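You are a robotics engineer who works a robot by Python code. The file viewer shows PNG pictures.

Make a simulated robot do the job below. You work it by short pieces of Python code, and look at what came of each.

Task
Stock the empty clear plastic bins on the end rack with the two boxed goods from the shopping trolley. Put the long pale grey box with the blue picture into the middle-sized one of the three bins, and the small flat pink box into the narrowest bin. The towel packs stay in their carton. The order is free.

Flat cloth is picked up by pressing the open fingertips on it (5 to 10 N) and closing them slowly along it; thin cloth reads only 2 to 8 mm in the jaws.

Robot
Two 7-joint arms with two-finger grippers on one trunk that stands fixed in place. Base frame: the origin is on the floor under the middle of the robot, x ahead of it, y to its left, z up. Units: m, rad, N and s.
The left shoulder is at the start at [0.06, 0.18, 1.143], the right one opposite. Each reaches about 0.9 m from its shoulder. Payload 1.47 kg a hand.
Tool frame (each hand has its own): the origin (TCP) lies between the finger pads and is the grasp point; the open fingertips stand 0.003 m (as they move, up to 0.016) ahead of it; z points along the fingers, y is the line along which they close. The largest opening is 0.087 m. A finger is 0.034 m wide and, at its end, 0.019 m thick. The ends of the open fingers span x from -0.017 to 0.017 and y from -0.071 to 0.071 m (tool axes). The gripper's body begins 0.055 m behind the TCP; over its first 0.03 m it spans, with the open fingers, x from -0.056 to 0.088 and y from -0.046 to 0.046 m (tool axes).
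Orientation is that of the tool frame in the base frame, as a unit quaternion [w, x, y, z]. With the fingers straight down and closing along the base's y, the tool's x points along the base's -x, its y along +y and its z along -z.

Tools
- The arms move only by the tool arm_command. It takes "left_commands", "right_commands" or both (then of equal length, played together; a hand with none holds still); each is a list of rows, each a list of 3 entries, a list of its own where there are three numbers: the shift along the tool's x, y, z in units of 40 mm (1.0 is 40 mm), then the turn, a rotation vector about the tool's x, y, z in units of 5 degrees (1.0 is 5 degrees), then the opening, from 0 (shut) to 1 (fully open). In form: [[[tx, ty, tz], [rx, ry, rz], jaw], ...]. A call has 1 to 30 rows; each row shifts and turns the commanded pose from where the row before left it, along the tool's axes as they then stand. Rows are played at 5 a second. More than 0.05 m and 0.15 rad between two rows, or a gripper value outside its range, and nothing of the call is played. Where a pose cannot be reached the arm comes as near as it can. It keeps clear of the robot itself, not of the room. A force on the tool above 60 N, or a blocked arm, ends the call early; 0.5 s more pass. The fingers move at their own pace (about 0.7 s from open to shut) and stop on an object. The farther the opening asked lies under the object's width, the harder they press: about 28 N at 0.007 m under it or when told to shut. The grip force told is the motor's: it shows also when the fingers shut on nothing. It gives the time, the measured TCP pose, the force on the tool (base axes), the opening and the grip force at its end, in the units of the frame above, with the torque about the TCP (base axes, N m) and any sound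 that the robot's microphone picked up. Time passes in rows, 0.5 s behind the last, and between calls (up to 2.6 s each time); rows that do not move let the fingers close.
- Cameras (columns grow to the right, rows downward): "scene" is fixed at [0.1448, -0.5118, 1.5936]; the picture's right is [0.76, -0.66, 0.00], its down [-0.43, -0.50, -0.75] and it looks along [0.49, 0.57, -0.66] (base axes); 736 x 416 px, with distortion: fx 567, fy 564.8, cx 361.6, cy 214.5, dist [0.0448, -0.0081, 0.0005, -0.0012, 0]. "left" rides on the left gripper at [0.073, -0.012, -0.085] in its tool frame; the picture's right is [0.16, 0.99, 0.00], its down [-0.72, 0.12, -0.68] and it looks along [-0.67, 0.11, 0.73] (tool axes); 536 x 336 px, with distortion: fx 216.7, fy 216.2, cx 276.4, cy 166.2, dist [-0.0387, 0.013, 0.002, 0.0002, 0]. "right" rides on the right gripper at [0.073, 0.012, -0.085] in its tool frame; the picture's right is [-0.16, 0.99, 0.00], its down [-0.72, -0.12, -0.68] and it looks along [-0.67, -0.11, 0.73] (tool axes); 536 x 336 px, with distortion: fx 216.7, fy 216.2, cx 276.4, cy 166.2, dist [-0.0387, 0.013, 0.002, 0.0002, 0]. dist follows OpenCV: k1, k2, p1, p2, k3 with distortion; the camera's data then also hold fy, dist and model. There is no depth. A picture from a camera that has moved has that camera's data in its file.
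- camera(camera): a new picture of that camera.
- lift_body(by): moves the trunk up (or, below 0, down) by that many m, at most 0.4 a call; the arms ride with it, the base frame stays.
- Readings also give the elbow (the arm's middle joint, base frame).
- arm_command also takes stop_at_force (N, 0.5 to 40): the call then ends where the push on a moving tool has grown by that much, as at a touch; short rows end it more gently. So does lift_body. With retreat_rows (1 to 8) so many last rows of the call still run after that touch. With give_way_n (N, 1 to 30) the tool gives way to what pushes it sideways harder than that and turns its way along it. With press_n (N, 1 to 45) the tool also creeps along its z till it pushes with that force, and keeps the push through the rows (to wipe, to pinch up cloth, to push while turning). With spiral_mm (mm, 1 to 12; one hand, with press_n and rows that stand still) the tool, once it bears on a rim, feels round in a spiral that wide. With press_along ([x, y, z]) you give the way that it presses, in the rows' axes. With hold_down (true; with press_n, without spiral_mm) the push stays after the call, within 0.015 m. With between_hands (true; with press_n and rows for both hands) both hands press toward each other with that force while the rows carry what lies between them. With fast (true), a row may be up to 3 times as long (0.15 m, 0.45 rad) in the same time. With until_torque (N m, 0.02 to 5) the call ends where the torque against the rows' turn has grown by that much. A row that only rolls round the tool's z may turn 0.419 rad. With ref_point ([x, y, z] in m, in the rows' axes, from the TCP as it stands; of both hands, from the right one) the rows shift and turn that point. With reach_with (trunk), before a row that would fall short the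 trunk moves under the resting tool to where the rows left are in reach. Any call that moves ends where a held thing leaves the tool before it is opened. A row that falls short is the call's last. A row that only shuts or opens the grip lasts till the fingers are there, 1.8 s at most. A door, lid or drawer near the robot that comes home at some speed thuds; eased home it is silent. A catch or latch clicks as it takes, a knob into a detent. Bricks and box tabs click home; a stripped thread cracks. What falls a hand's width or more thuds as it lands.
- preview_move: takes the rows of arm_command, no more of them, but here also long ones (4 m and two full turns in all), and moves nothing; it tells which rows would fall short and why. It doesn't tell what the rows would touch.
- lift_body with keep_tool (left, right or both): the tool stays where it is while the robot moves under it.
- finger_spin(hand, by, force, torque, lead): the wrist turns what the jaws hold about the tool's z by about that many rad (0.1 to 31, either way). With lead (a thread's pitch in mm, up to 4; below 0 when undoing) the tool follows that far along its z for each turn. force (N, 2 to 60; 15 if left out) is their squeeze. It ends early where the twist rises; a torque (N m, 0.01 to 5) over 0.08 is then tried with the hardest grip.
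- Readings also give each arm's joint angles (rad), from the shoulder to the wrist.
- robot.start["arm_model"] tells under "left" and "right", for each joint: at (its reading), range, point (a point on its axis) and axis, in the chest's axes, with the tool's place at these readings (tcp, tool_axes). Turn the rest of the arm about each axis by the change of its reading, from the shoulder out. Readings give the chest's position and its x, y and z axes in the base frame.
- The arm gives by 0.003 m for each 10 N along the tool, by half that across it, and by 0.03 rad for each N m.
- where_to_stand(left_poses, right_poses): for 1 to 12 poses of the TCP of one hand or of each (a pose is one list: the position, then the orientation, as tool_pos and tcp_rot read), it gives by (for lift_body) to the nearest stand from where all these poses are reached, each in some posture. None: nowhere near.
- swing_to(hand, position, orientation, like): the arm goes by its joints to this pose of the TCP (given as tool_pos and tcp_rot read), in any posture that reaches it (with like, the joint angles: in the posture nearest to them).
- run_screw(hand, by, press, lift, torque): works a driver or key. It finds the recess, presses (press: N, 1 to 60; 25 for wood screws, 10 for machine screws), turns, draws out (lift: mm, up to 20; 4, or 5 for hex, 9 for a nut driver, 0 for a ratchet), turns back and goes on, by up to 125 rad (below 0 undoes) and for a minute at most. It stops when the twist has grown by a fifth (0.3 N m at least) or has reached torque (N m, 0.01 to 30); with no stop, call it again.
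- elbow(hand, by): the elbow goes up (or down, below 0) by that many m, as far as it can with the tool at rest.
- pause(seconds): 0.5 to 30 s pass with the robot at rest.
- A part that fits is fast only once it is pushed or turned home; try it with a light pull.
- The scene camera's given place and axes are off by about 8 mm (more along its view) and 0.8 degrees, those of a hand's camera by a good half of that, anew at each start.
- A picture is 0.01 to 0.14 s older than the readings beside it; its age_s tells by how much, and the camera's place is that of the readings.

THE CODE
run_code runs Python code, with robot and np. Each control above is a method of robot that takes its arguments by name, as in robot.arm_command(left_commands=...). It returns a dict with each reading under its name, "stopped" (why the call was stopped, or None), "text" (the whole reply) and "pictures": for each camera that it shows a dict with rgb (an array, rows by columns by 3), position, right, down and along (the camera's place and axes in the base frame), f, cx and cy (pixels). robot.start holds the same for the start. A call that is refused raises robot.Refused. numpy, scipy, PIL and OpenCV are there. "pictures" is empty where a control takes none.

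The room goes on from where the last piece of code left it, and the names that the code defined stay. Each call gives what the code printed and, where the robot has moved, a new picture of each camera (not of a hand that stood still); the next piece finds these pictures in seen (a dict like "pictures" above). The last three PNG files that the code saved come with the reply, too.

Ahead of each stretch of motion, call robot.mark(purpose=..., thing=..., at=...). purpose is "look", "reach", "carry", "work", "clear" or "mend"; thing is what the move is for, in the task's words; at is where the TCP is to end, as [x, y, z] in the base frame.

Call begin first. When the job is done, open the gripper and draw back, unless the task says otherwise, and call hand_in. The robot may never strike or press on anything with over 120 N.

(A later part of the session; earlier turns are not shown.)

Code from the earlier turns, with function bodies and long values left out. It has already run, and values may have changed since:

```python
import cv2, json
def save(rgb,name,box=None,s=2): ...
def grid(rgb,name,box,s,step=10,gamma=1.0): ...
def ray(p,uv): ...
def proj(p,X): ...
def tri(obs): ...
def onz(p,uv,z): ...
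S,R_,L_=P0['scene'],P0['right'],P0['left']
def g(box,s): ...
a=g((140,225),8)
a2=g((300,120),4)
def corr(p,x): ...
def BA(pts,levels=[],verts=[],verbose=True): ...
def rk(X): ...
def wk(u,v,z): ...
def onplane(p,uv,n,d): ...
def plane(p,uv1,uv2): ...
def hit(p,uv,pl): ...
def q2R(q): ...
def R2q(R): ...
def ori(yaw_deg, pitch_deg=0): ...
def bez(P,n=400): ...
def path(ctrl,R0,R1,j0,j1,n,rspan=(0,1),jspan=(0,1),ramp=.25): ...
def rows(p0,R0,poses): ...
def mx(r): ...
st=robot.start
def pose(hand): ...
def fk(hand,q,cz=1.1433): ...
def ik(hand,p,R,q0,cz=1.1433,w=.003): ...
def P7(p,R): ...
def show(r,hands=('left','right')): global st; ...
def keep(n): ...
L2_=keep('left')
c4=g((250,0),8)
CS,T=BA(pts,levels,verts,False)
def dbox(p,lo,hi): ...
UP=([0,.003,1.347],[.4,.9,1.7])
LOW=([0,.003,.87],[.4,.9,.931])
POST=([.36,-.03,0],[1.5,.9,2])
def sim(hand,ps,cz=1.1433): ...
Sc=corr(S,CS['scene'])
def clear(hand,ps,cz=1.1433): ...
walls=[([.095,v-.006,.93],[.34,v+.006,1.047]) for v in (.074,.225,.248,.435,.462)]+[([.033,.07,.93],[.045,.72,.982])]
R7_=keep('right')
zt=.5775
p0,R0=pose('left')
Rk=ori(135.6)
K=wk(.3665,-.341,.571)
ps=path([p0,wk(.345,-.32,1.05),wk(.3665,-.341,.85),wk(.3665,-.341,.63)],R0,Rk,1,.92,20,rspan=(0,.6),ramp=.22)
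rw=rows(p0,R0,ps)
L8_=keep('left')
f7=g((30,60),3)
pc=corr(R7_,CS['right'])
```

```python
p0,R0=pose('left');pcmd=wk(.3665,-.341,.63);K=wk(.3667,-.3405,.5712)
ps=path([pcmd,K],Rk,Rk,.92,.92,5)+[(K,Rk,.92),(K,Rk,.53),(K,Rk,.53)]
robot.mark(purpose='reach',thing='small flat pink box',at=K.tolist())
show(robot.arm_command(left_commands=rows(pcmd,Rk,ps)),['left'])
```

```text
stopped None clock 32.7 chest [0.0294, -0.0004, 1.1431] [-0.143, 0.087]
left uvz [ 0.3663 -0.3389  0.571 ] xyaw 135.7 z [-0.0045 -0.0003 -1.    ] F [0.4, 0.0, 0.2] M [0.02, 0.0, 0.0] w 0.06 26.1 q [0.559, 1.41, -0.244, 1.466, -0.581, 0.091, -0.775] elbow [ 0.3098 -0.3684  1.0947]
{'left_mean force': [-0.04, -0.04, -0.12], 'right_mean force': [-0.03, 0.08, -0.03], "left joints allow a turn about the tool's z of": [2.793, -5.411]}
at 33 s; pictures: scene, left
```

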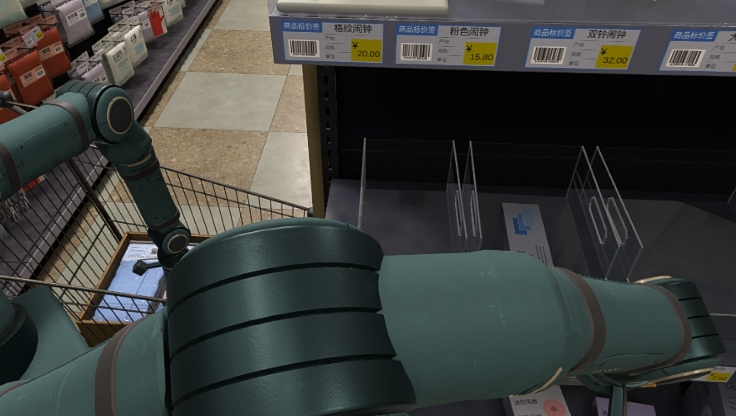

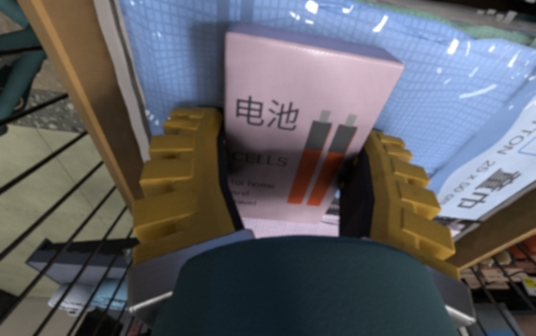

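```python
L9_=keep('left');st9=st
Rb=ori(45.9)
ctrl=[K,wk(.366,-.34,.70),wk(.33,-.32,.84),wk(.10,-.20,1.0),wk(-.01,-.06,1.025),wk(-.02,.10,1.025),wk(-.01,.151,1.025),wk(.05,.151,1.022)]
ps=path(ctrl,Rk,Rb,.53,.53,30,rspan=(.15,.8),ramp=.2)
rw=rows(K,Rk,ps);print(mx(rw),robot.preview_move(left_commands=rw)['text'])
ps2=path([ctrl[-1],wk(.13,.1505,1.02),wk(.14,.1505,.99),wk(.14,.1505,.945)],Rb,Rb,.53,.53,6)
sim('left',ps+ps2)
```

```text
(np.float64(0.03814575094655307), np.float64(0.09385941457800434)) every row is in reach
[ 0.367 -0.34   0.576] elb [ 0.31 -0.37  1.1 ] wr [ 0.37 -0.34  0.77] d [np.float64(0.446), np.float64(0.349), np.float64(0.31)] [ 0.6  1.4 -0.3  1.5 -0.6  0.1 -0.8] 0.0
[ 0.366 -0.34   0.591] elb [ 0.31 -0.37  1.12] wr [ 0.37 -0.34  0.78] d [np.float64(0.436), np.float64(0.348), np.float64(0.31)] [ 0.5  1.4 -0.3  1.5 -0.6  0.1 -0.8] 0.0
[ 0.366 -0.34   0.614] elb [ 0.31 -0.37  1.14] wr [ 0.37 -0.34  0.81] d [np.float64(0.423), np.float64(0.346), np.float64(0.31)] [ 0.5  1.3 -0.3  1.6 -0.6  0.1 -0.8] 0.0
[ 0.364 -0.339  0.644] elb [ 0.31 -0.36  1.17] wr [ 0.36 -0.34  0.84] d [np.float64(0.408), np.float64(0.344), np.float64(0.309)] [ 0.5  1.2 -0.3  1.7 -0.6  0.1 -0.8] 0.0
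[ 0.36  -0.337  0.679] elb [ 0.31 -0.36  1.2 ] wr [ 0.36 -0.34  0.87] d [np.float64(0.394), np.float64(0.34), np.float64(0.307)] [ 0.4  1.1 -0.3  1.8 -0.6  0.1 -0.8] 0.0
[ 0.354 -0.333  0.716] elb [ 0.3  -0.36  1.24] wr [ 0.35 -0.33  0.91] d [np.float64(0.381), np.float64(0.336), np.float64(0.303)] [ 0.4  1.  -0.3  1.9 -0.6  0.1 -0.7] 0.0
[ 0.343 -0.328  0.753] elb [ 0.29 -0.36  1.28] wr [ 0.34 -0.33  0.94] d [np.float64(0.373), np.float64(0.331), np.float64(0.298)] [ 0.4  0.9 -0.3  2.  -0.6  0.1 -0.8] 0.0
[ 0.329 -0.32   0.787] elb [ 0.27 -0.36  1.31] wr [ 0.33 -0.32  0.98] d [np.float64(0.365), np.float64(0.323), np.float64(0.292)] [ 0.3  0.9 -0.3  2.1 -0.6  0.1 -0.8] 0.0
[ 0.31  -0.31   0.819] elb [ 0.25 -0.36  1.34] wr [ 0.31 -0.31  1.01] d [np.float64(0.355), np.float64(0.313), np.float64(0.284)] [ 0.2  0.8 -0.3  2.1 -0.7  0.1 -0.8] 0.0
[ 0.288 -0.298  0.847] elb [ 0.23 -0.36  1.37] wr [ 0.29 -0.3   1.04] d [np.float64(0.342), np.float64(0.304), np.float64(0.278)] [ 0.1  0.7 -0.4  2.2 -0.7  0.2 -0.8] 0.0
[ 0.263 -0.285  0.873] elb [ 0.21 -0.36  1.39] wr [ 0.26 -0.29  1.07] d [np.float64(0.33), np.float64(0.295), np.float64(0.273)] [ 0.   0.6 -0.4  2.3 -0.7  0.2 -0.8] 0.0
[ 0.237 -0.271  0.897] elb [ 0.19 -0.36  1.41] wr [ 0.24 -0.27  1.09] d [np.float64(0.319), np.float64(0.288), np.float64(0.27)] [-0.1  0.6 -0.4  2.4 -0.8  0.2 -0.8] 0.0
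[ 0.21  -0.256  0.919] elb [ 0.16 -0.36  1.43] wr [ 0.21 -0.26  1.11] d [np.float64(0.308), np.float64(0.281), np.float64(0.271)] [-0.1  0.5 -0.4  2.4 -0.8  0.3 -0.8] 0.0
[ 0.182 -0.239  0.939] elb [ 0.15 -0.36  1.44] wr [ 0.18 -0.24  1.13] d [np.float64(0.295), np.float64(0.275), np.float64(0.274)] [-0.2  0.5 -0.3  2.5 -0.8  0.3 -0.8] 0.0
[ 0.154 -0.221  0.958] elb [ 0.13 -0.37  1.45] wr [ 0.15 -0.22  1.15] d [np.float64(0.279), np.float64(0.269), np.float64(0.281)] [-0.3  0.4 -0.3  2.5 -0.8  0.4 -0.8] 0.0
[ 0.126 -0.201  0.974] elb [ 0.12 -0.37  1.46] wr [ 0.13 -0.2   1.17] d [np.float64(0.26), np.float64(0.263), np.float64(0.29)] [-0.4  0.4 -0.2  2.5 -0.7  0.4 -0.8] 0.0
[ 0.098 -0.179  0.989] elb [ 0.11 -0.36  1.47] wr [ 0.1  -0.18  1.18] d [np.float64(0.238), np.float64(0.256), np.float64(0.301)] [-0.4  0.4 -0.1  2.5 -0.7  0.5 -0.9] 0.0
[ 0.072 -0.154  1.001] elb [ 0.1  -0.35  1.47] wr [ 0.07 -0.15  1.19] d [np.float64(0.213), np.float64(0.248), np.float64(0.314)] [-0.5  0.4 -0.   2.4 -0.6  0.5 -0.9] 0.0
[ 0.048 -0.127  1.01 ] elb [ 0.09 -0.34  1.46] wr [ 0.05 -0.13  1.2 ] d [np.float64(0.187), np.float64(0.239), np.float64(0.327)] [-0.5  0.5  0.   2.4 -0.6  0.6 -0.9] 0.0
[ 0.026 -0.096  1.016] elb [ 0.08 -0.32  1.46] wr [ 0.03 -0.1   1.21] d [np.float64(0.16), np.float64(0.23), np.float64(0.336)] [-0.5  0.5  0.1  2.3 -0.6  0.6 -1. ] 0.0
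[ 0.009 -0.062  1.02 ] elb [ 0.08 -0.29  1.45] wr [ 0.01 -0.06  1.21] d [np.float64(0.134), np.float64(0.222), np.float64(0.338)] [-0.5  0.6  0.1  2.2 -0.6  0.7 -1. ] 0.0
[-0.004 -0.026  1.023] elb [ 0.08 -0.27  1.44] wr [-0.   -0.03  1.22] d [np.float64(0.109), np.float64(0.216), np.float64(0.334)] [-0.6  0.7  0.2  2.  -0.6  0.8 -1.1] 0.0
[-0.011  0.011  1.024] elb [ 0.07 -0.24  1.42] wr [-0.01  0.01  1.22] d [np.float64(0.086), np.float64(0.216), np.float64(0.327)] [-0.6  0.7  0.2  1.9 -0.6  0.8 -1.2] 0.0
[-0.015  0.049  1.025] elb [ 0.07 -0.22  1.41] wr [-0.02  0.05  1.22] d [np.float64(0.067), np.float64(0.217), np.float64(0.322)] [-0.6  0.8  0.2  1.8 -0.5  0.9 -1.2] 0.0
[-0.016  0.087  1.025] elb [ 0.06 -0.2   1.39] wr [-0.02  0.09  1.22] d [np.float64(0.055), np.float64(0.217), np.float64(0.319)] [-0.6  0.9  0.2  1.6 -0.5  1.  -1.2] 0.0
[-0.011  0.122  1.025] elb [ 0.06 -0.17  1.36] wr [-0.01  0.12  1.22] d [np.float64(0.048), np.float64(0.217), np.float64(0.316)] [-0.6  1.   0.2  1.4 -0.5  1.  -1.3] 0.0
[0.008 0.144 1.024] elb [ 0.06 -0.16  1.35] wr [0.01 0.14 1.22] d [np.float64(0.047), np.float64(0.215), np.float64(0.305)] [-0.6  1.1  0.2  1.3 -0.5  1.1 -1.3] 0.0
[0.03  0.15  1.023] elb [ 0.07 -0.16  1.34] wr [0.03 0.15 1.22] d [np.float64(0.049), np.float64(0.214), np.float64(0.291)] [-0.5  1.1  0.2  1.3 -0.5  1.1 -1.4] 0.0
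[0.045 0.151 1.022] elb [ 0.08 -0.16  1.34] wr [0.05 0.15 1.21] d [np.float64(0.051), np.float64(0.214), np.float64(0.282)] [-0.5  1.1  0.2  1.3 -0.5  1.1 -1.4] 0.0
[0.05  0.151 1.022] elb [ 0.08 -0.16  1.34] wr [0.05 0.15 1.21] d [np.float64(0.051), np.float64(0.213), np.float64(0.278)] [-0.5  1.1  0.2  1.3 -0.5  1.1 -1.4] 0.0
[0.064 0.151 1.021] elb [ 0.09 -0.16  1.33] wr [0.06 0.15 1.21] d [np.float64(0.053), np.float64(0.213), np.float64(0.269)] [-0.5  1.1  0.2  1.2 -0.5  1.1 -1.4] 0.0
[0.091 0.151 1.017] elb [ 0.1  -0.17  1.33] wr [0.09 0.15 1.21] d [np.float64(0.059), np.float64(0.209), np.float64(0.252)] [-0.4  1.1  0.2  1.2 -0.5  1.1 -1.5] 0.0
[0.117 0.151 1.007] elb [ 0.11 -0.17  1.32] wr [0.12 0.15 1.2 ] d [np.float64(0.068), np.float64(0.198), np.float64(0.236)] [-0.4  1.1  0.2  1.2 -0.5  1.1 -1.5] 0.0
[0.134 0.151 0.986] elb [ 0.12 -0.16  1.3 ] wr [0.13 0.15 1.18] d [np.float64(0.083), np.float64(0.177), np.float64(0.223)] [-0.4  1.1  0.2  1.2 -0.6  1.1 -1.5] 0.0
[0.14  0.151 0.959] elb [ 0.12 -0.16  1.29] wr [0.14 0.15 1.15] d [np.float64(0.097), np.float64(0.15), np.float64(0.218)] [-0.4  1.2  0.2  1.2 -0.6  1.1 -1.6] 0.0
[0.14  0.15  0.945] elb [ 0.12 -0.15  1.28] wr [0.14 0.15 1.14] d [np.float64(0.104), np.float64(0.136), np.float64(0.218)] [-0.4  1.2  0.2  1.2 -0.6  1.  -1.5] 0.0
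at 33 s; pictures: scene
```

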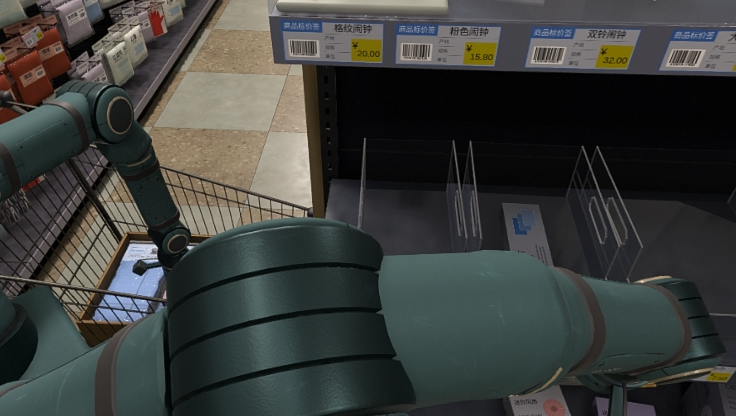

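```python
def clear2(hand,ps,cz,q=None):
    q=np.array(st[hand+'_joint angles']) if q is None else q;out=[]
    for p,R,j in ps:
        q,e=ik(hand,p,R,q,cz);t,M,P=fk(hand,q,cz);chain=[P[1],P[3],P[4],P[5],P[6]]
        S_=np.array([rk(x+(y-x)*f) for x,y in zip(chain,chain[1:]) for f in np.linspace(0,1,10)])
        out.append([min(dbox(s,*B) for s in S_) for B in (UP,LOW,POST,walls[0])])
    return np.min(out,0).round(3),rk(P[3]).round(2),q.round(2)
for uo in (-.02,-.06):
  for zz in (1.025,1.015):
    ctrl=[wk(.36,-.338,.76),wk(.30,-.30,.88),wk(.10,-.20,1.0),wk(uo+.01,-.06,zz),wk(uo,.10,zz),wk(uo+.01,.151,zz),wk(.05,.151,zz)]
    ps=path(ctrl,Rk,Rb,.53,.53,24,rspan=(0,.75),ramp=.2)+ps2
    for cz in (1.143,1.08,1.01): print(uo,zz,cz,clear2('left',ps,cz))
```

```text
-0.02 1.025 1.143 (array([0.047, 0.136, 0.215, 0.073]), array([ 0.13, -0.16,  1.28]), array([-0.34,  1.19,  0.21,  1.16, -0.6 ,  1.04, -1.53]))
-0.02 1.025 1.08 (array([0.073, 0.136, 0.212, 0.073]), array([ 0.13, -0.17,  1.24]), array([-0.33,  1.11,  0.3 ,  1.15, -0.63,  1.17, -1.52]))
-0.02 1.025 1.01 (array([0.1  , 0.136, 0.214, 0.073]), array([ 0.13, -0.18,  1.19]), array([-0.33,  1.05,  0.37,  1.08, -0.64,  1.31, -1.53]))
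-0.02 1.015 1.143 (array([0.053, 0.136, 0.215, 0.073]), array([ 0.13, -0.16,  1.28]), array([-0.34,  1.19,  0.21,  1.16, -0.6 ,  1.04, -1.53]))
-0.02 1.015 1.08 (array([0.079, 0.136, 0.212, 0.073]), array([ 0.13, -0.17,  1.24]), array([-0.33,  1.11,  0.3 ,  1.15, -0.63,  1.17, -1.52]))
-0.02 1.015 1.01 (array([0.106, 0.136, 0.214, 0.073]), array([ 0.13, -0.18,  1.19]), array([-0.33,  1.05,  0.37,  1.08, -0.64,  1.31, -1.53]))
-0.06 1.025 1.143 (array([0.045, 0.136, 0.215, 0.073]), array([ 0.13, -0.16,  1.28]), array([-0.34,  1.19,  0.21,  1.16, -0.6 ,  1.04, -1.53]))
-0.06 1.025 1.08 (array([0.071, 0.136, 0.212, 0.073]), array([ 0.13, -0.17,  1.24]), array([-0.32,  1.11,  0.31,  1.15, -0.64,  1.17, -1.52]))
-0.06 1.025 1.01 (array([0.099, 0.136, 0.213, 0.073]), array([ 0.13, -0.18,  1.19]), array([-0.33,  1.05,  0.39,  1.08, -0.65,  1.32, -1.52]))
-0.06 1.015 1.143 (array([0.05 , 0.136, 0.215, 0.073]), array([ 0.13, -0.16,  1.28]), array([-0.34,  1.19,  0.21,  1.16, -0.6 ,  1.04, -1.53]))
-0.06 1.015 1.08 (array([0.077, 0.136, 0.211, 0.073]), array([ 0.13, -0.17,  1.24]), array([-0.32,  1.12,  0.31,  1.15, -0.64,  1.17, -1.52]))
-0.06 1.015 1.01 (array([0.105, 0.136, 0.213, 0.073]), array([ 0.13, -0.18,  1.19]), array([-0.33,  1.05,  0.39,  1.08, -0.65,  1.32, -1.52]))
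at 33 s; pictures: none, as the robot has not moved
```

```python
robot.mark(purpose='carry',thing='small flat pink box',at=wk(.14,.1505,.947).tolist())
A1=wk(.36,-.337,.78)
ps=path([K,wk(.3667,-.3405,.68),A1],Rk,Rk,.53,.53,8,ramp=.35)
r=robot.arm_command(left_commands=rows(K,Rk,ps));show(r,['left'])
if r['stopped'] is None and r['left_grip_width']>.055:
    show(robot.lift_body(by=-.12,keep_tool='left'))
```

```text
stopped None clock 34.8 chest [0.0295, -0.0003, 1.1431] [-0.143, 0.087]
left uvz [ 0.3588 -0.3346  0.7806] xyaw 135.7 z [-0.0055  0.0023 -1.    ] F [-0.4, -0.3, -0.5] M [-0.01, 0.03, -0.01] w 0.06 25.9 q [0.405, 0.859, -0.257, 1.958, -0.579, 0.185, -0.768] elbow [ 0.2825 -0.3911  1.2956]
{"left joints allow a turn about the tool's z of": [2.793, -5.411]}
stopped None clock 37.1 chest [0.0297, 0.0002, 1.0232] [-0.023, 0.207]
left uvz [ 0.3605 -0.3366  0.7819] xyaw 135.7 z [-0.0055  0.0023 -1.    ] F [0.2, -0.4, -0.7] M [0.01, 0.01, -0.01] w 0.06 25.8 q [0.374, 0.543, -0.192, 2.068, -0.52, 0.412, -0.838] elbow [ 0.2248 -0.4353  1.2672]
right uvz [-0.1109  0.3369  0.9366] xyaw -135.7 z [ 0.419   0.0144 -0.9079] F [0.6, -0.1, -0.7] M [-0.03, 0.01, 0.0] w 0.0814 1.4 q [0.653, 0.49, 0.215, 1.571, 0.005, 0.796, -1.307] elbow [-0.3346  0.0722  1.2692]
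at 37 s; pictures: scene, right, left
```

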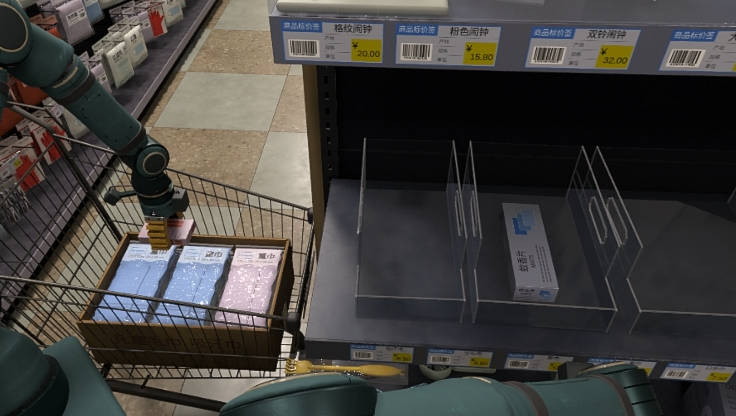

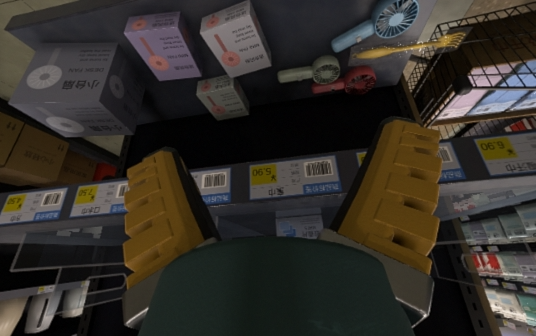

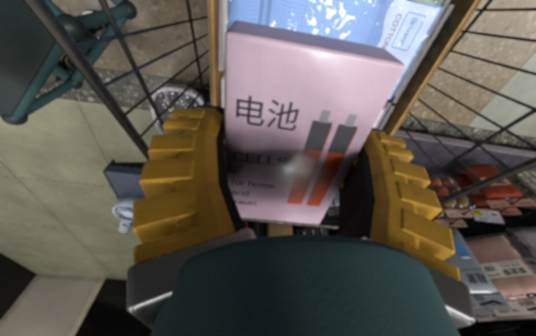

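```python
p0,R0=pose('left');B1=wk(.06,.151,1.022)
ctrl=[p0,wk(.30,-.30,.88),wk(.12,-.20,1.0),wk(.015,-.06,1.03),wk(-.005,.08,1.03),wk(.005,.151,1.027),B1]
ps=path(ctrl,R0,Rb,.53,.53,23,rspan=(0,.75),ramp=.2)
rw=rows(p0,R0,ps);pv=robot.preview_move(left_commands=rw)['text']
hp=[[x,y,.013] for x in np.linspace(-.051,.051,9) for y in np.linspace(-.03,.03,5)]+[[x,y,z] for x in(-.018,.018) for y in(-.06,-.04,.04,.06) for z in (.01,-.02,-.05)]+[[x,y,-.055] for x in(-.056,0,.05,.1) for y in(-.046,0,.046)]
hc=min(dbox(rk(p+R.apply(d)),*B) for p,R,_ in ps for d in hp for B in walls[:3]+walls[-1:]+[LOW,([.035,.07,.93],[.1,.08,.982])])
cl=clear2('left',ps,1.0232);print(mx(rw),pv,hc,cl)
if pv.startswith('every') and hc>.015 and cl[0][0]>.08:
    robot.mark(purpose='carry',thing='small flat pink box',at=wk(.14,.1505,.947).tolist())
    show(robot.arm_command(left_commands=rw),['left'])
```

```text
(np.float64(0.0389819770653702), np.float64(0.10614352669862391)) every row is in reach 0.018386674374186174 (array([0.093, 0.213, 0.262, 0.126]), array([ 0.09, -0.18,  1.24]), array([-0.48,  0.98,  0.38,  1.09, -0.58,  1.4 , -1.42]))
stopped None clock 42.2 chest [0.0297, 0.0002, 1.0231] [-0.023, 0.207]
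left uvz [0.057  0.1518 1.0179] xyaw 45.9 z [ 0.0097 -0.0025 -1.    ] F [0.2, -0.8, -1.1] M [-0.02, 0.0, -0.05] w 0.06 25.7 q [-0.48, 0.986, 0.38, 1.1, -0.59, 1.393, -1.407] elbow [ 0.085  -0.1836  1.2418]
{"left joints allow a turn about the tool's z of": [1.745, -5.061]}
at 42 s; pictures: scene, left
```

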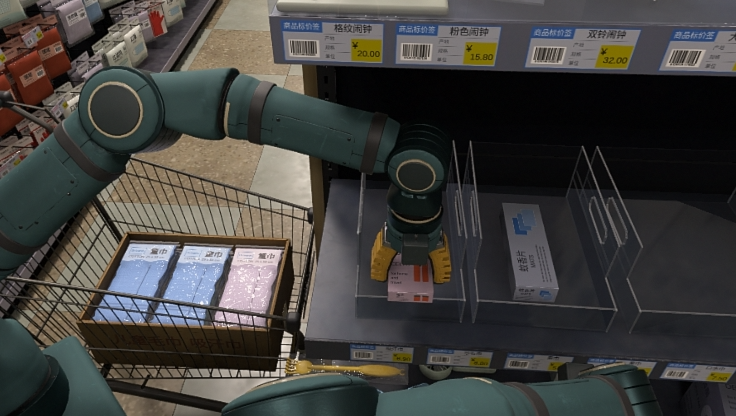

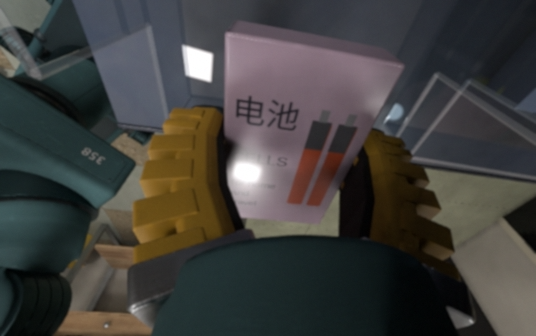

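```python
S10=keep('scene');L10=keep('left')
grid(S10['rgb'],'a.png',(340,190,480,325),9,gamma=.6)
for n,q,z in [('finger L',(370.5,272),1.02),('finger R',(451,275),1.02),('box L',(388,301),1.006),('box R',(433,302),1.006),('wall L',a2(224,704),.981),('wall R',a2(659,720),.981),('step L',a2(233,455),1.046),('step R',a2(666,471),1.046)]:
    print(n,rk(onz(Sc,q,z)))
```

```text
finger L [0.0499 0.0955 1.02  ]
finger R [0.0506 0.2049 1.02  ]
box L [0.0119 0.1206 1.006 ]
box R [0.0136 0.1803 1.006 ]
wall L [0.04   0.0755 0.981 ]
wall R [0.0414 0.2267 0.981 ]
step L [0.0985 0.0753 1.046 ]
step R [0.0989 0.226  1.046 ]
at 42 s; pictures: a.png
```

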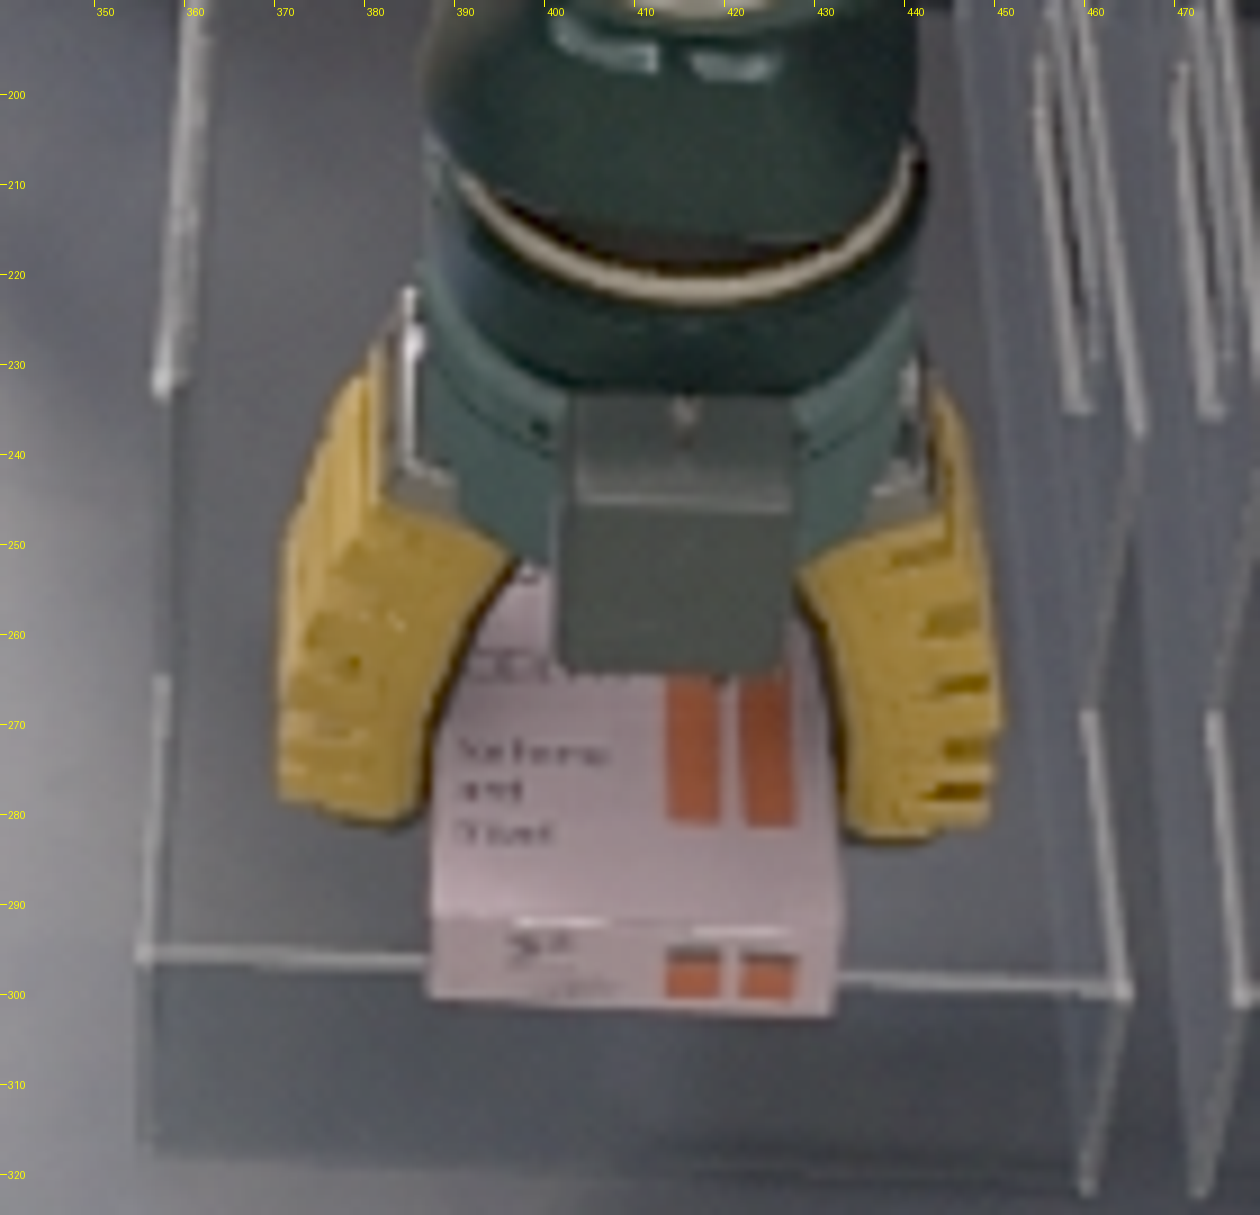

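```python
p0,R0=pose('left');B2=wk(.14,.151,.962)
ps=path([p0,wk(.125,.1512,1.02),wk(.14,.151,1.0),B2],R0,R0,.53,.53,7,ramp=.3)
dn=[(wk(.14,.151,z),R0,.53) for z in (.957,.953,.950,.947,.944,.941,.938)]
pv=robot.preview_move(left_commands=rows(p0,R0,ps+dn))['text'];print(pv)
if pv.startswith('every'):
    r=robot.arm_command(left_commands=rows(p0,R0,ps));show(r,['left'])
    if r['stopped'] is None and np.linalg.norm(r['left_wrist_force'])<3:
        show(robot.arm_command(left_commands=rows(B2,R0,dn),stop_at_force=3),['left'])
```

```text
every row is in reach
stopped None clock 44.0 chest [0.0298, 0.0003, 1.0231] [-0.023, 0.207]
left uvz [0.1414 0.1503 0.9614] xyaw 45.9 z [ 0.0089 -0.0006 -1.    ] F [-0.8, 0.6, -0.4] M [0.02, -0.02, 0.03] w 0.06 25.9 q [-0.351, 1.045, 0.346, 1.073, -0.623, 1.316, -1.538] elbow [ 0.1246 -0.1829  1.2122]
{"left joints allow a turn about the tool's z of": [1.571, -5.236]}
stopped stopped in row 6 (left hand): the force on the tool changed by as much as was asked; the commanded pose now lies on the row's line, as far along as the tool got clock 45.6 chest [0.0297, 0.0002, 1.0231] [-0.023, 0.207]
left uvz [0.1409 0.1507 0.9477] xyaw 46.1 z [ 0.0089 -0.0007 -1.    ] F [-0.2, 1.1, 0.3] M [0.01, 0.02, 0.0] w 0.06 25.5 q [-0.344, 1.054, 0.339, 1.096, -0.628, 1.283, -1.529] elbow [ 0.1268 -0.1832  1.2058]
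{"left joints allow a turn about the tool's z of": [1.571, -5.236], 'stopped in row 6 (left hand)': "the force on the tool changed by as much as was asked; the commanded pose now lies on the row's line, as far along as the tool got"}
at 46 s; pictures: scene, left
```

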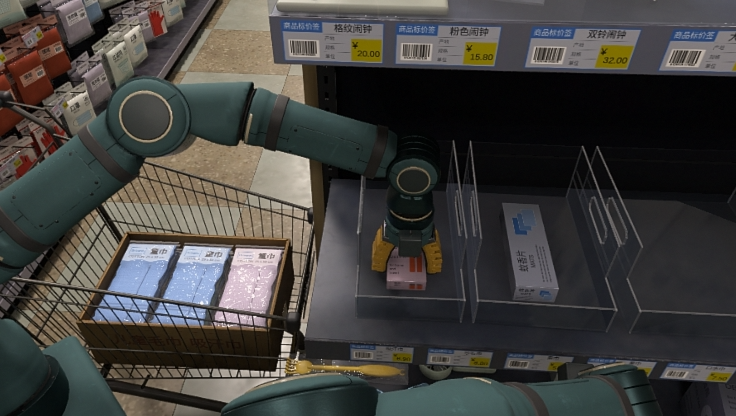

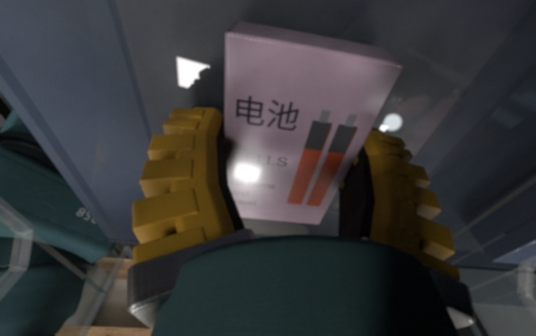

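```python
p0,R0=pose('left');parkL=wk(-.075,.145,1.03)
ps=[(p0,R0,.82)]*4+path([p0,wk(.141,.1507,1.005),wk(.10,.151,1.03),parkL],R0,R0,.82,.82,11)
rw=rows(p0,R0,ps);pv=robot.preview_move(left_commands=rw)['text'];cl=clear2('left',ps,1.0231);print(pv,mx(rw),cl)
if pv.startswith('every') and cl[0][0]>.08:
    robot.mark(purpose='clear',thing='small flat pink box',at=parkL.tolist())
    show(robot.arm_command(left_commands=rw))
    E=robot.camera(camera='scene')['pictures']['scene']
    grid(E['rgb'],'a.png',(300,120,736,380),4,step=20,gamma=.6)
    d=np.abs(cv2.GaussianBlur(E['rgb'],(3,3),0).astype(int)-cv2.GaussianBlur(S['rgb'],(3,3),0))
    save(np.clip(d*4,0,255).astype(np.uint8),'diff.png',s=2)
```

```text
every row is in reach (np.float64(0.028382606617963206), np.float64(1.0842021724855046e-18)) (array([0.093, 0.139, 0.216, 0.074]), array([ 0.03, -0.17,  1.26]), array([-0.67,  0.99,  0.4 ,  1.16, -0.55,  1.38, -1.19]))
stopped None clock 49.4 chest [0.0296, 0.0001, 1.0231] [-0.023, 0.207]
left uvz [-0.0767  0.1441  1.0311] xyaw 46.1 z [ 0.0089 -0.0007 -1.    ] F [0.1, -0.2, -0.1] M [-0.05, -0.02, -0.03] w 0.0727 2.6 q [-0.672, 0.984, 0.394, 1.171, -0.546, 1.374, -1.185] elbow [ 0.025  -0.1745  1.26  ]
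right uvz [-0.1118  0.3382  0.9345] xyaw -135.7 z [ 0.419   0.0144 -0.9079] F [-0.1, 0.3, -0.3] M [0.0, 0.01, -0.04] w 0.0814 1.1 q [0.653, 0.492, 0.215, 1.571, 0.005, 0.796, -1.309] elbow [-0.3343  0.072   1.265 ]
{"left joints allow a turn about the tool's z of": [1.92, -4.887]}
at 49 s; pictures: scene, left, a.png, diff.png
```

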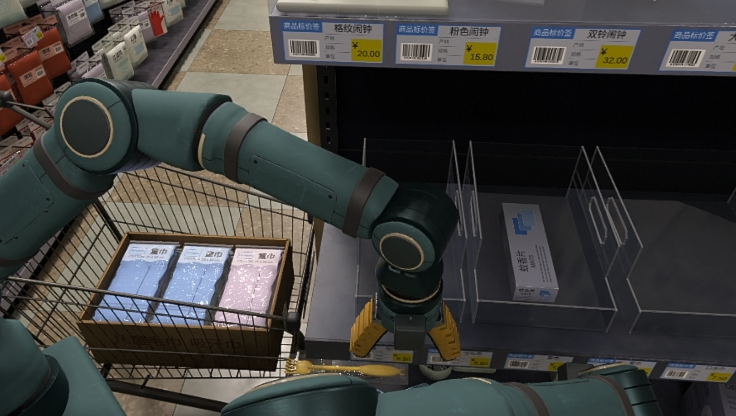

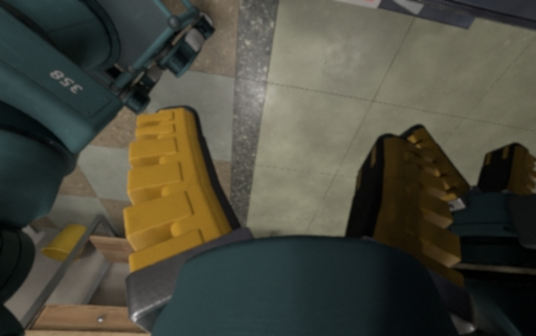

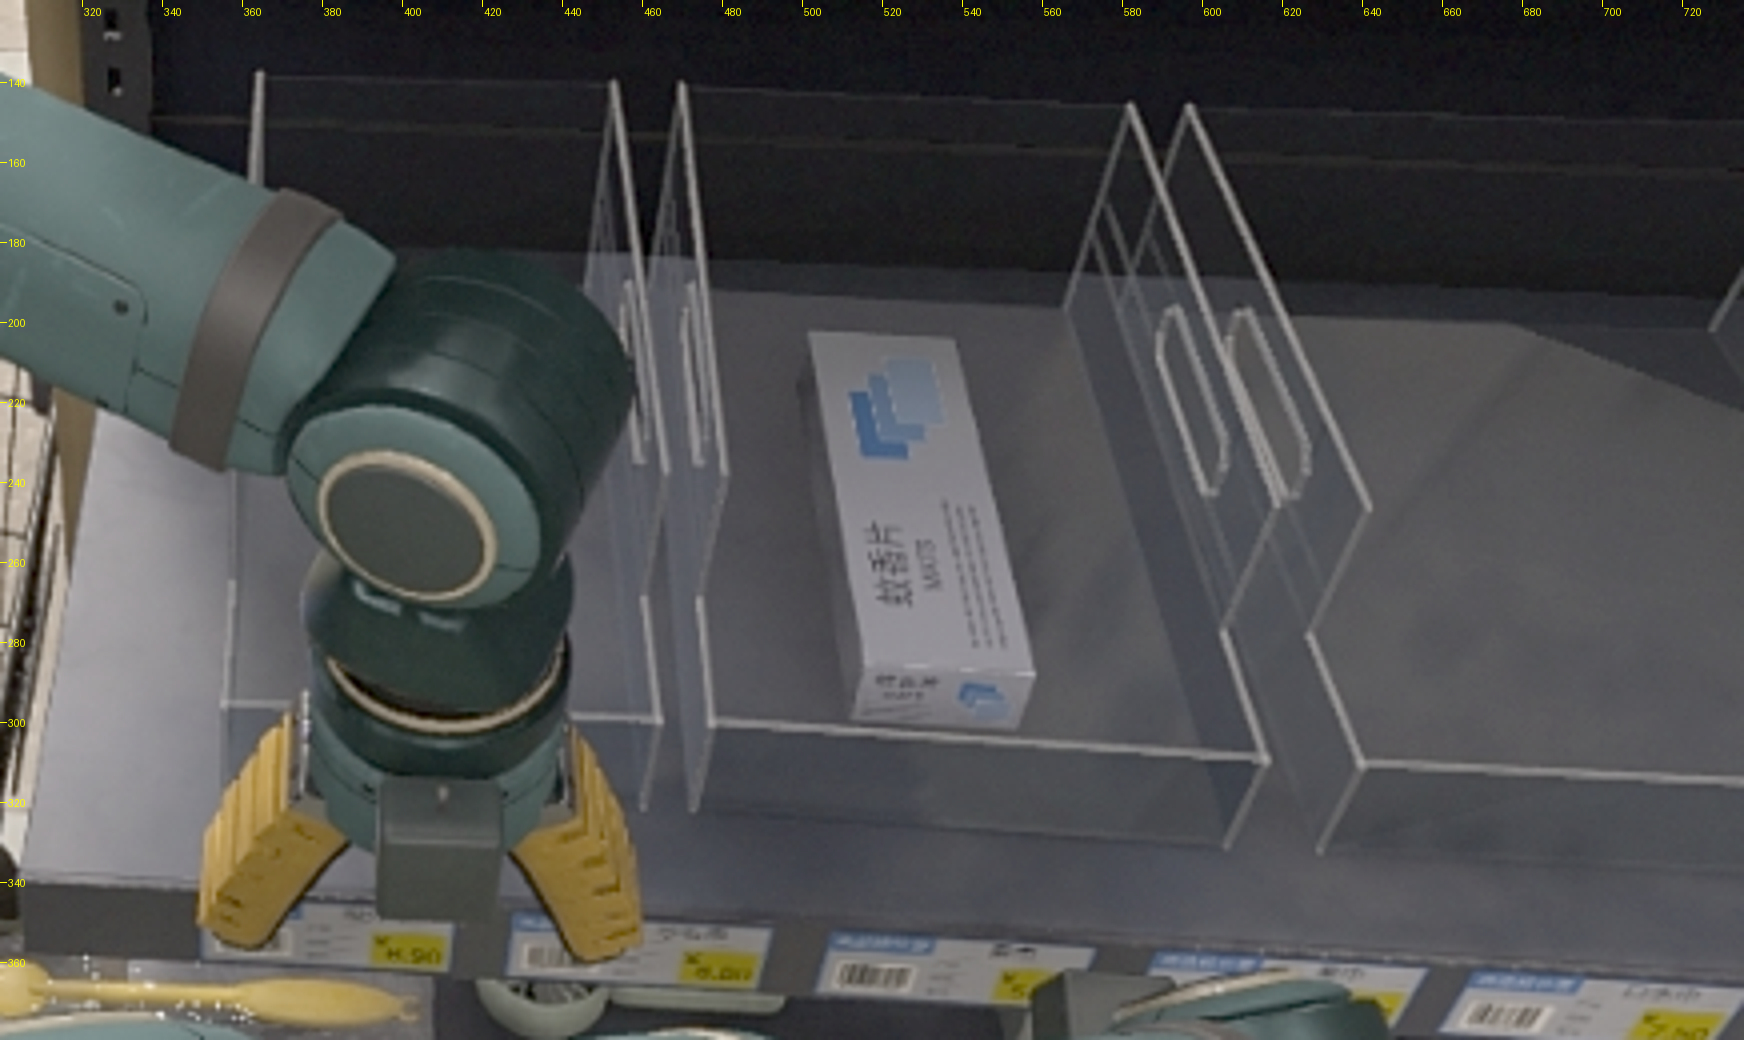

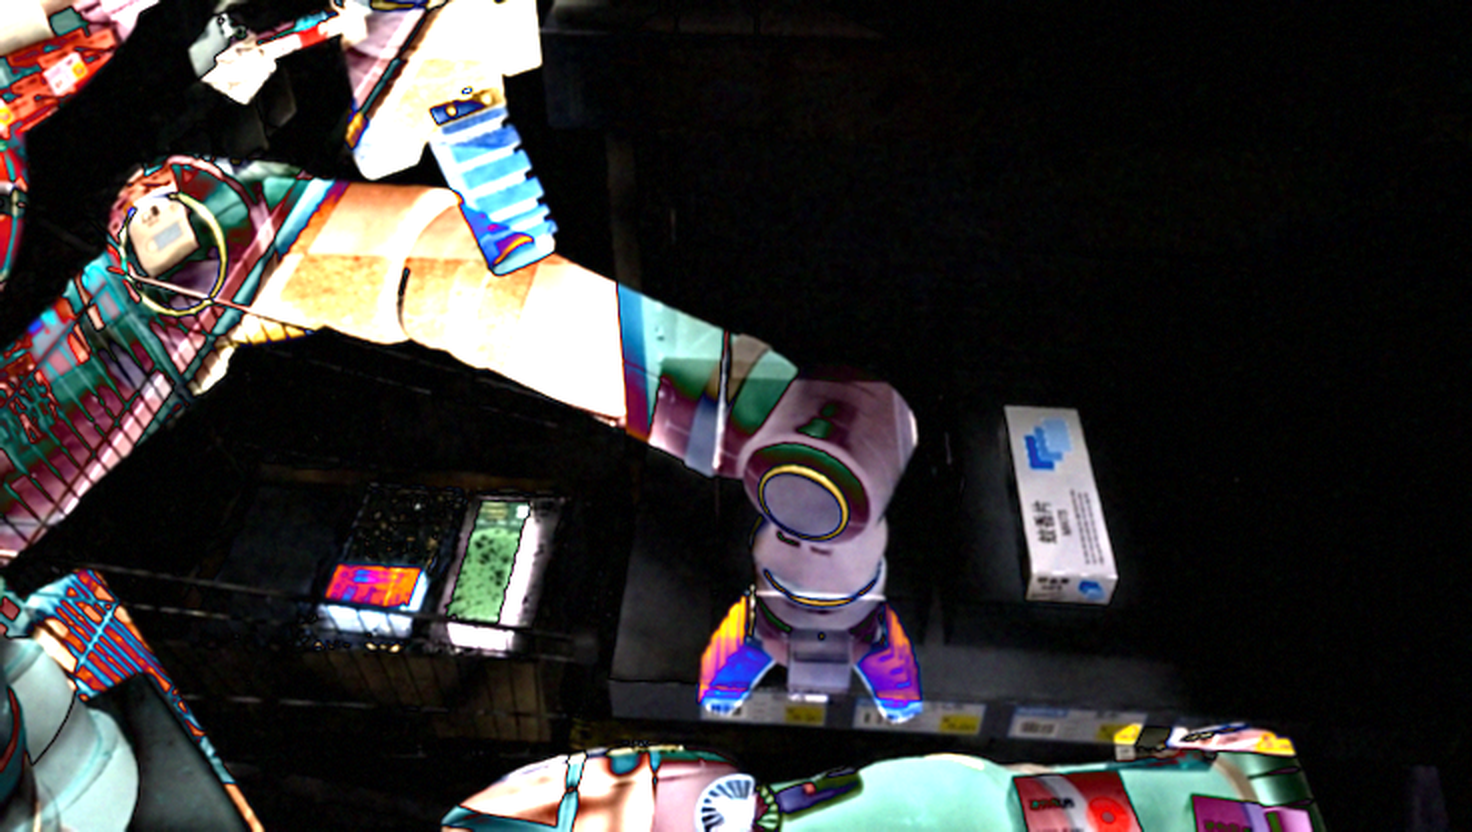

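```python
Er=robot.camera(camera='right')['pictures']['right']
print(proj(corr(Er,CS['right']),[wk(u,v,.953) for u in(.09,.19) for v in(.121,.18)]))
grid(Er['rgb'],'a.png',(240,140,536,290),5,step=20,gamma=.55)
```

```text
[[479.4743 218.7179]
 [428.5777 223.1349]
 [437.571  227.5943]
 [400.2515 230.7947]]
at 49 s; pictures: a.png
```

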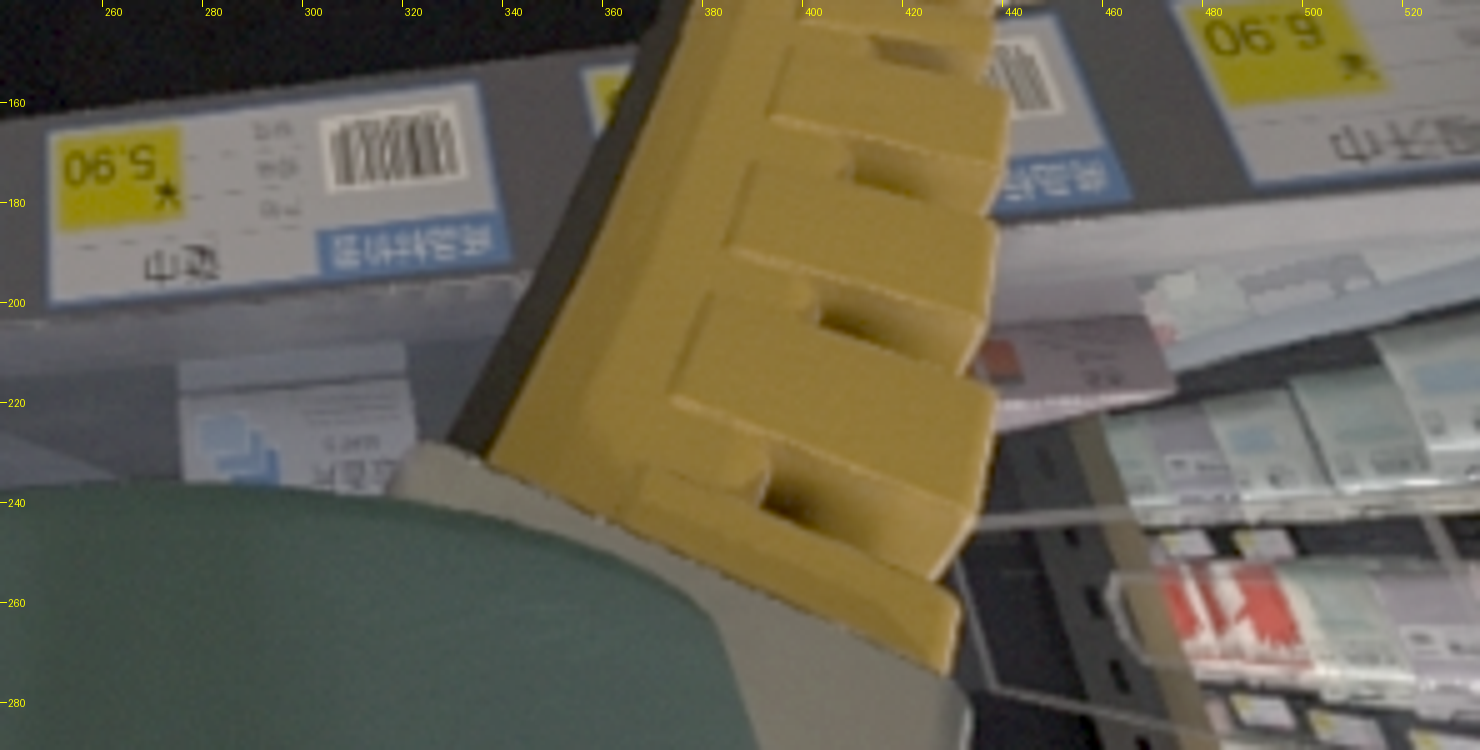

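Request:
hand_in()

```text
Handed in.
```

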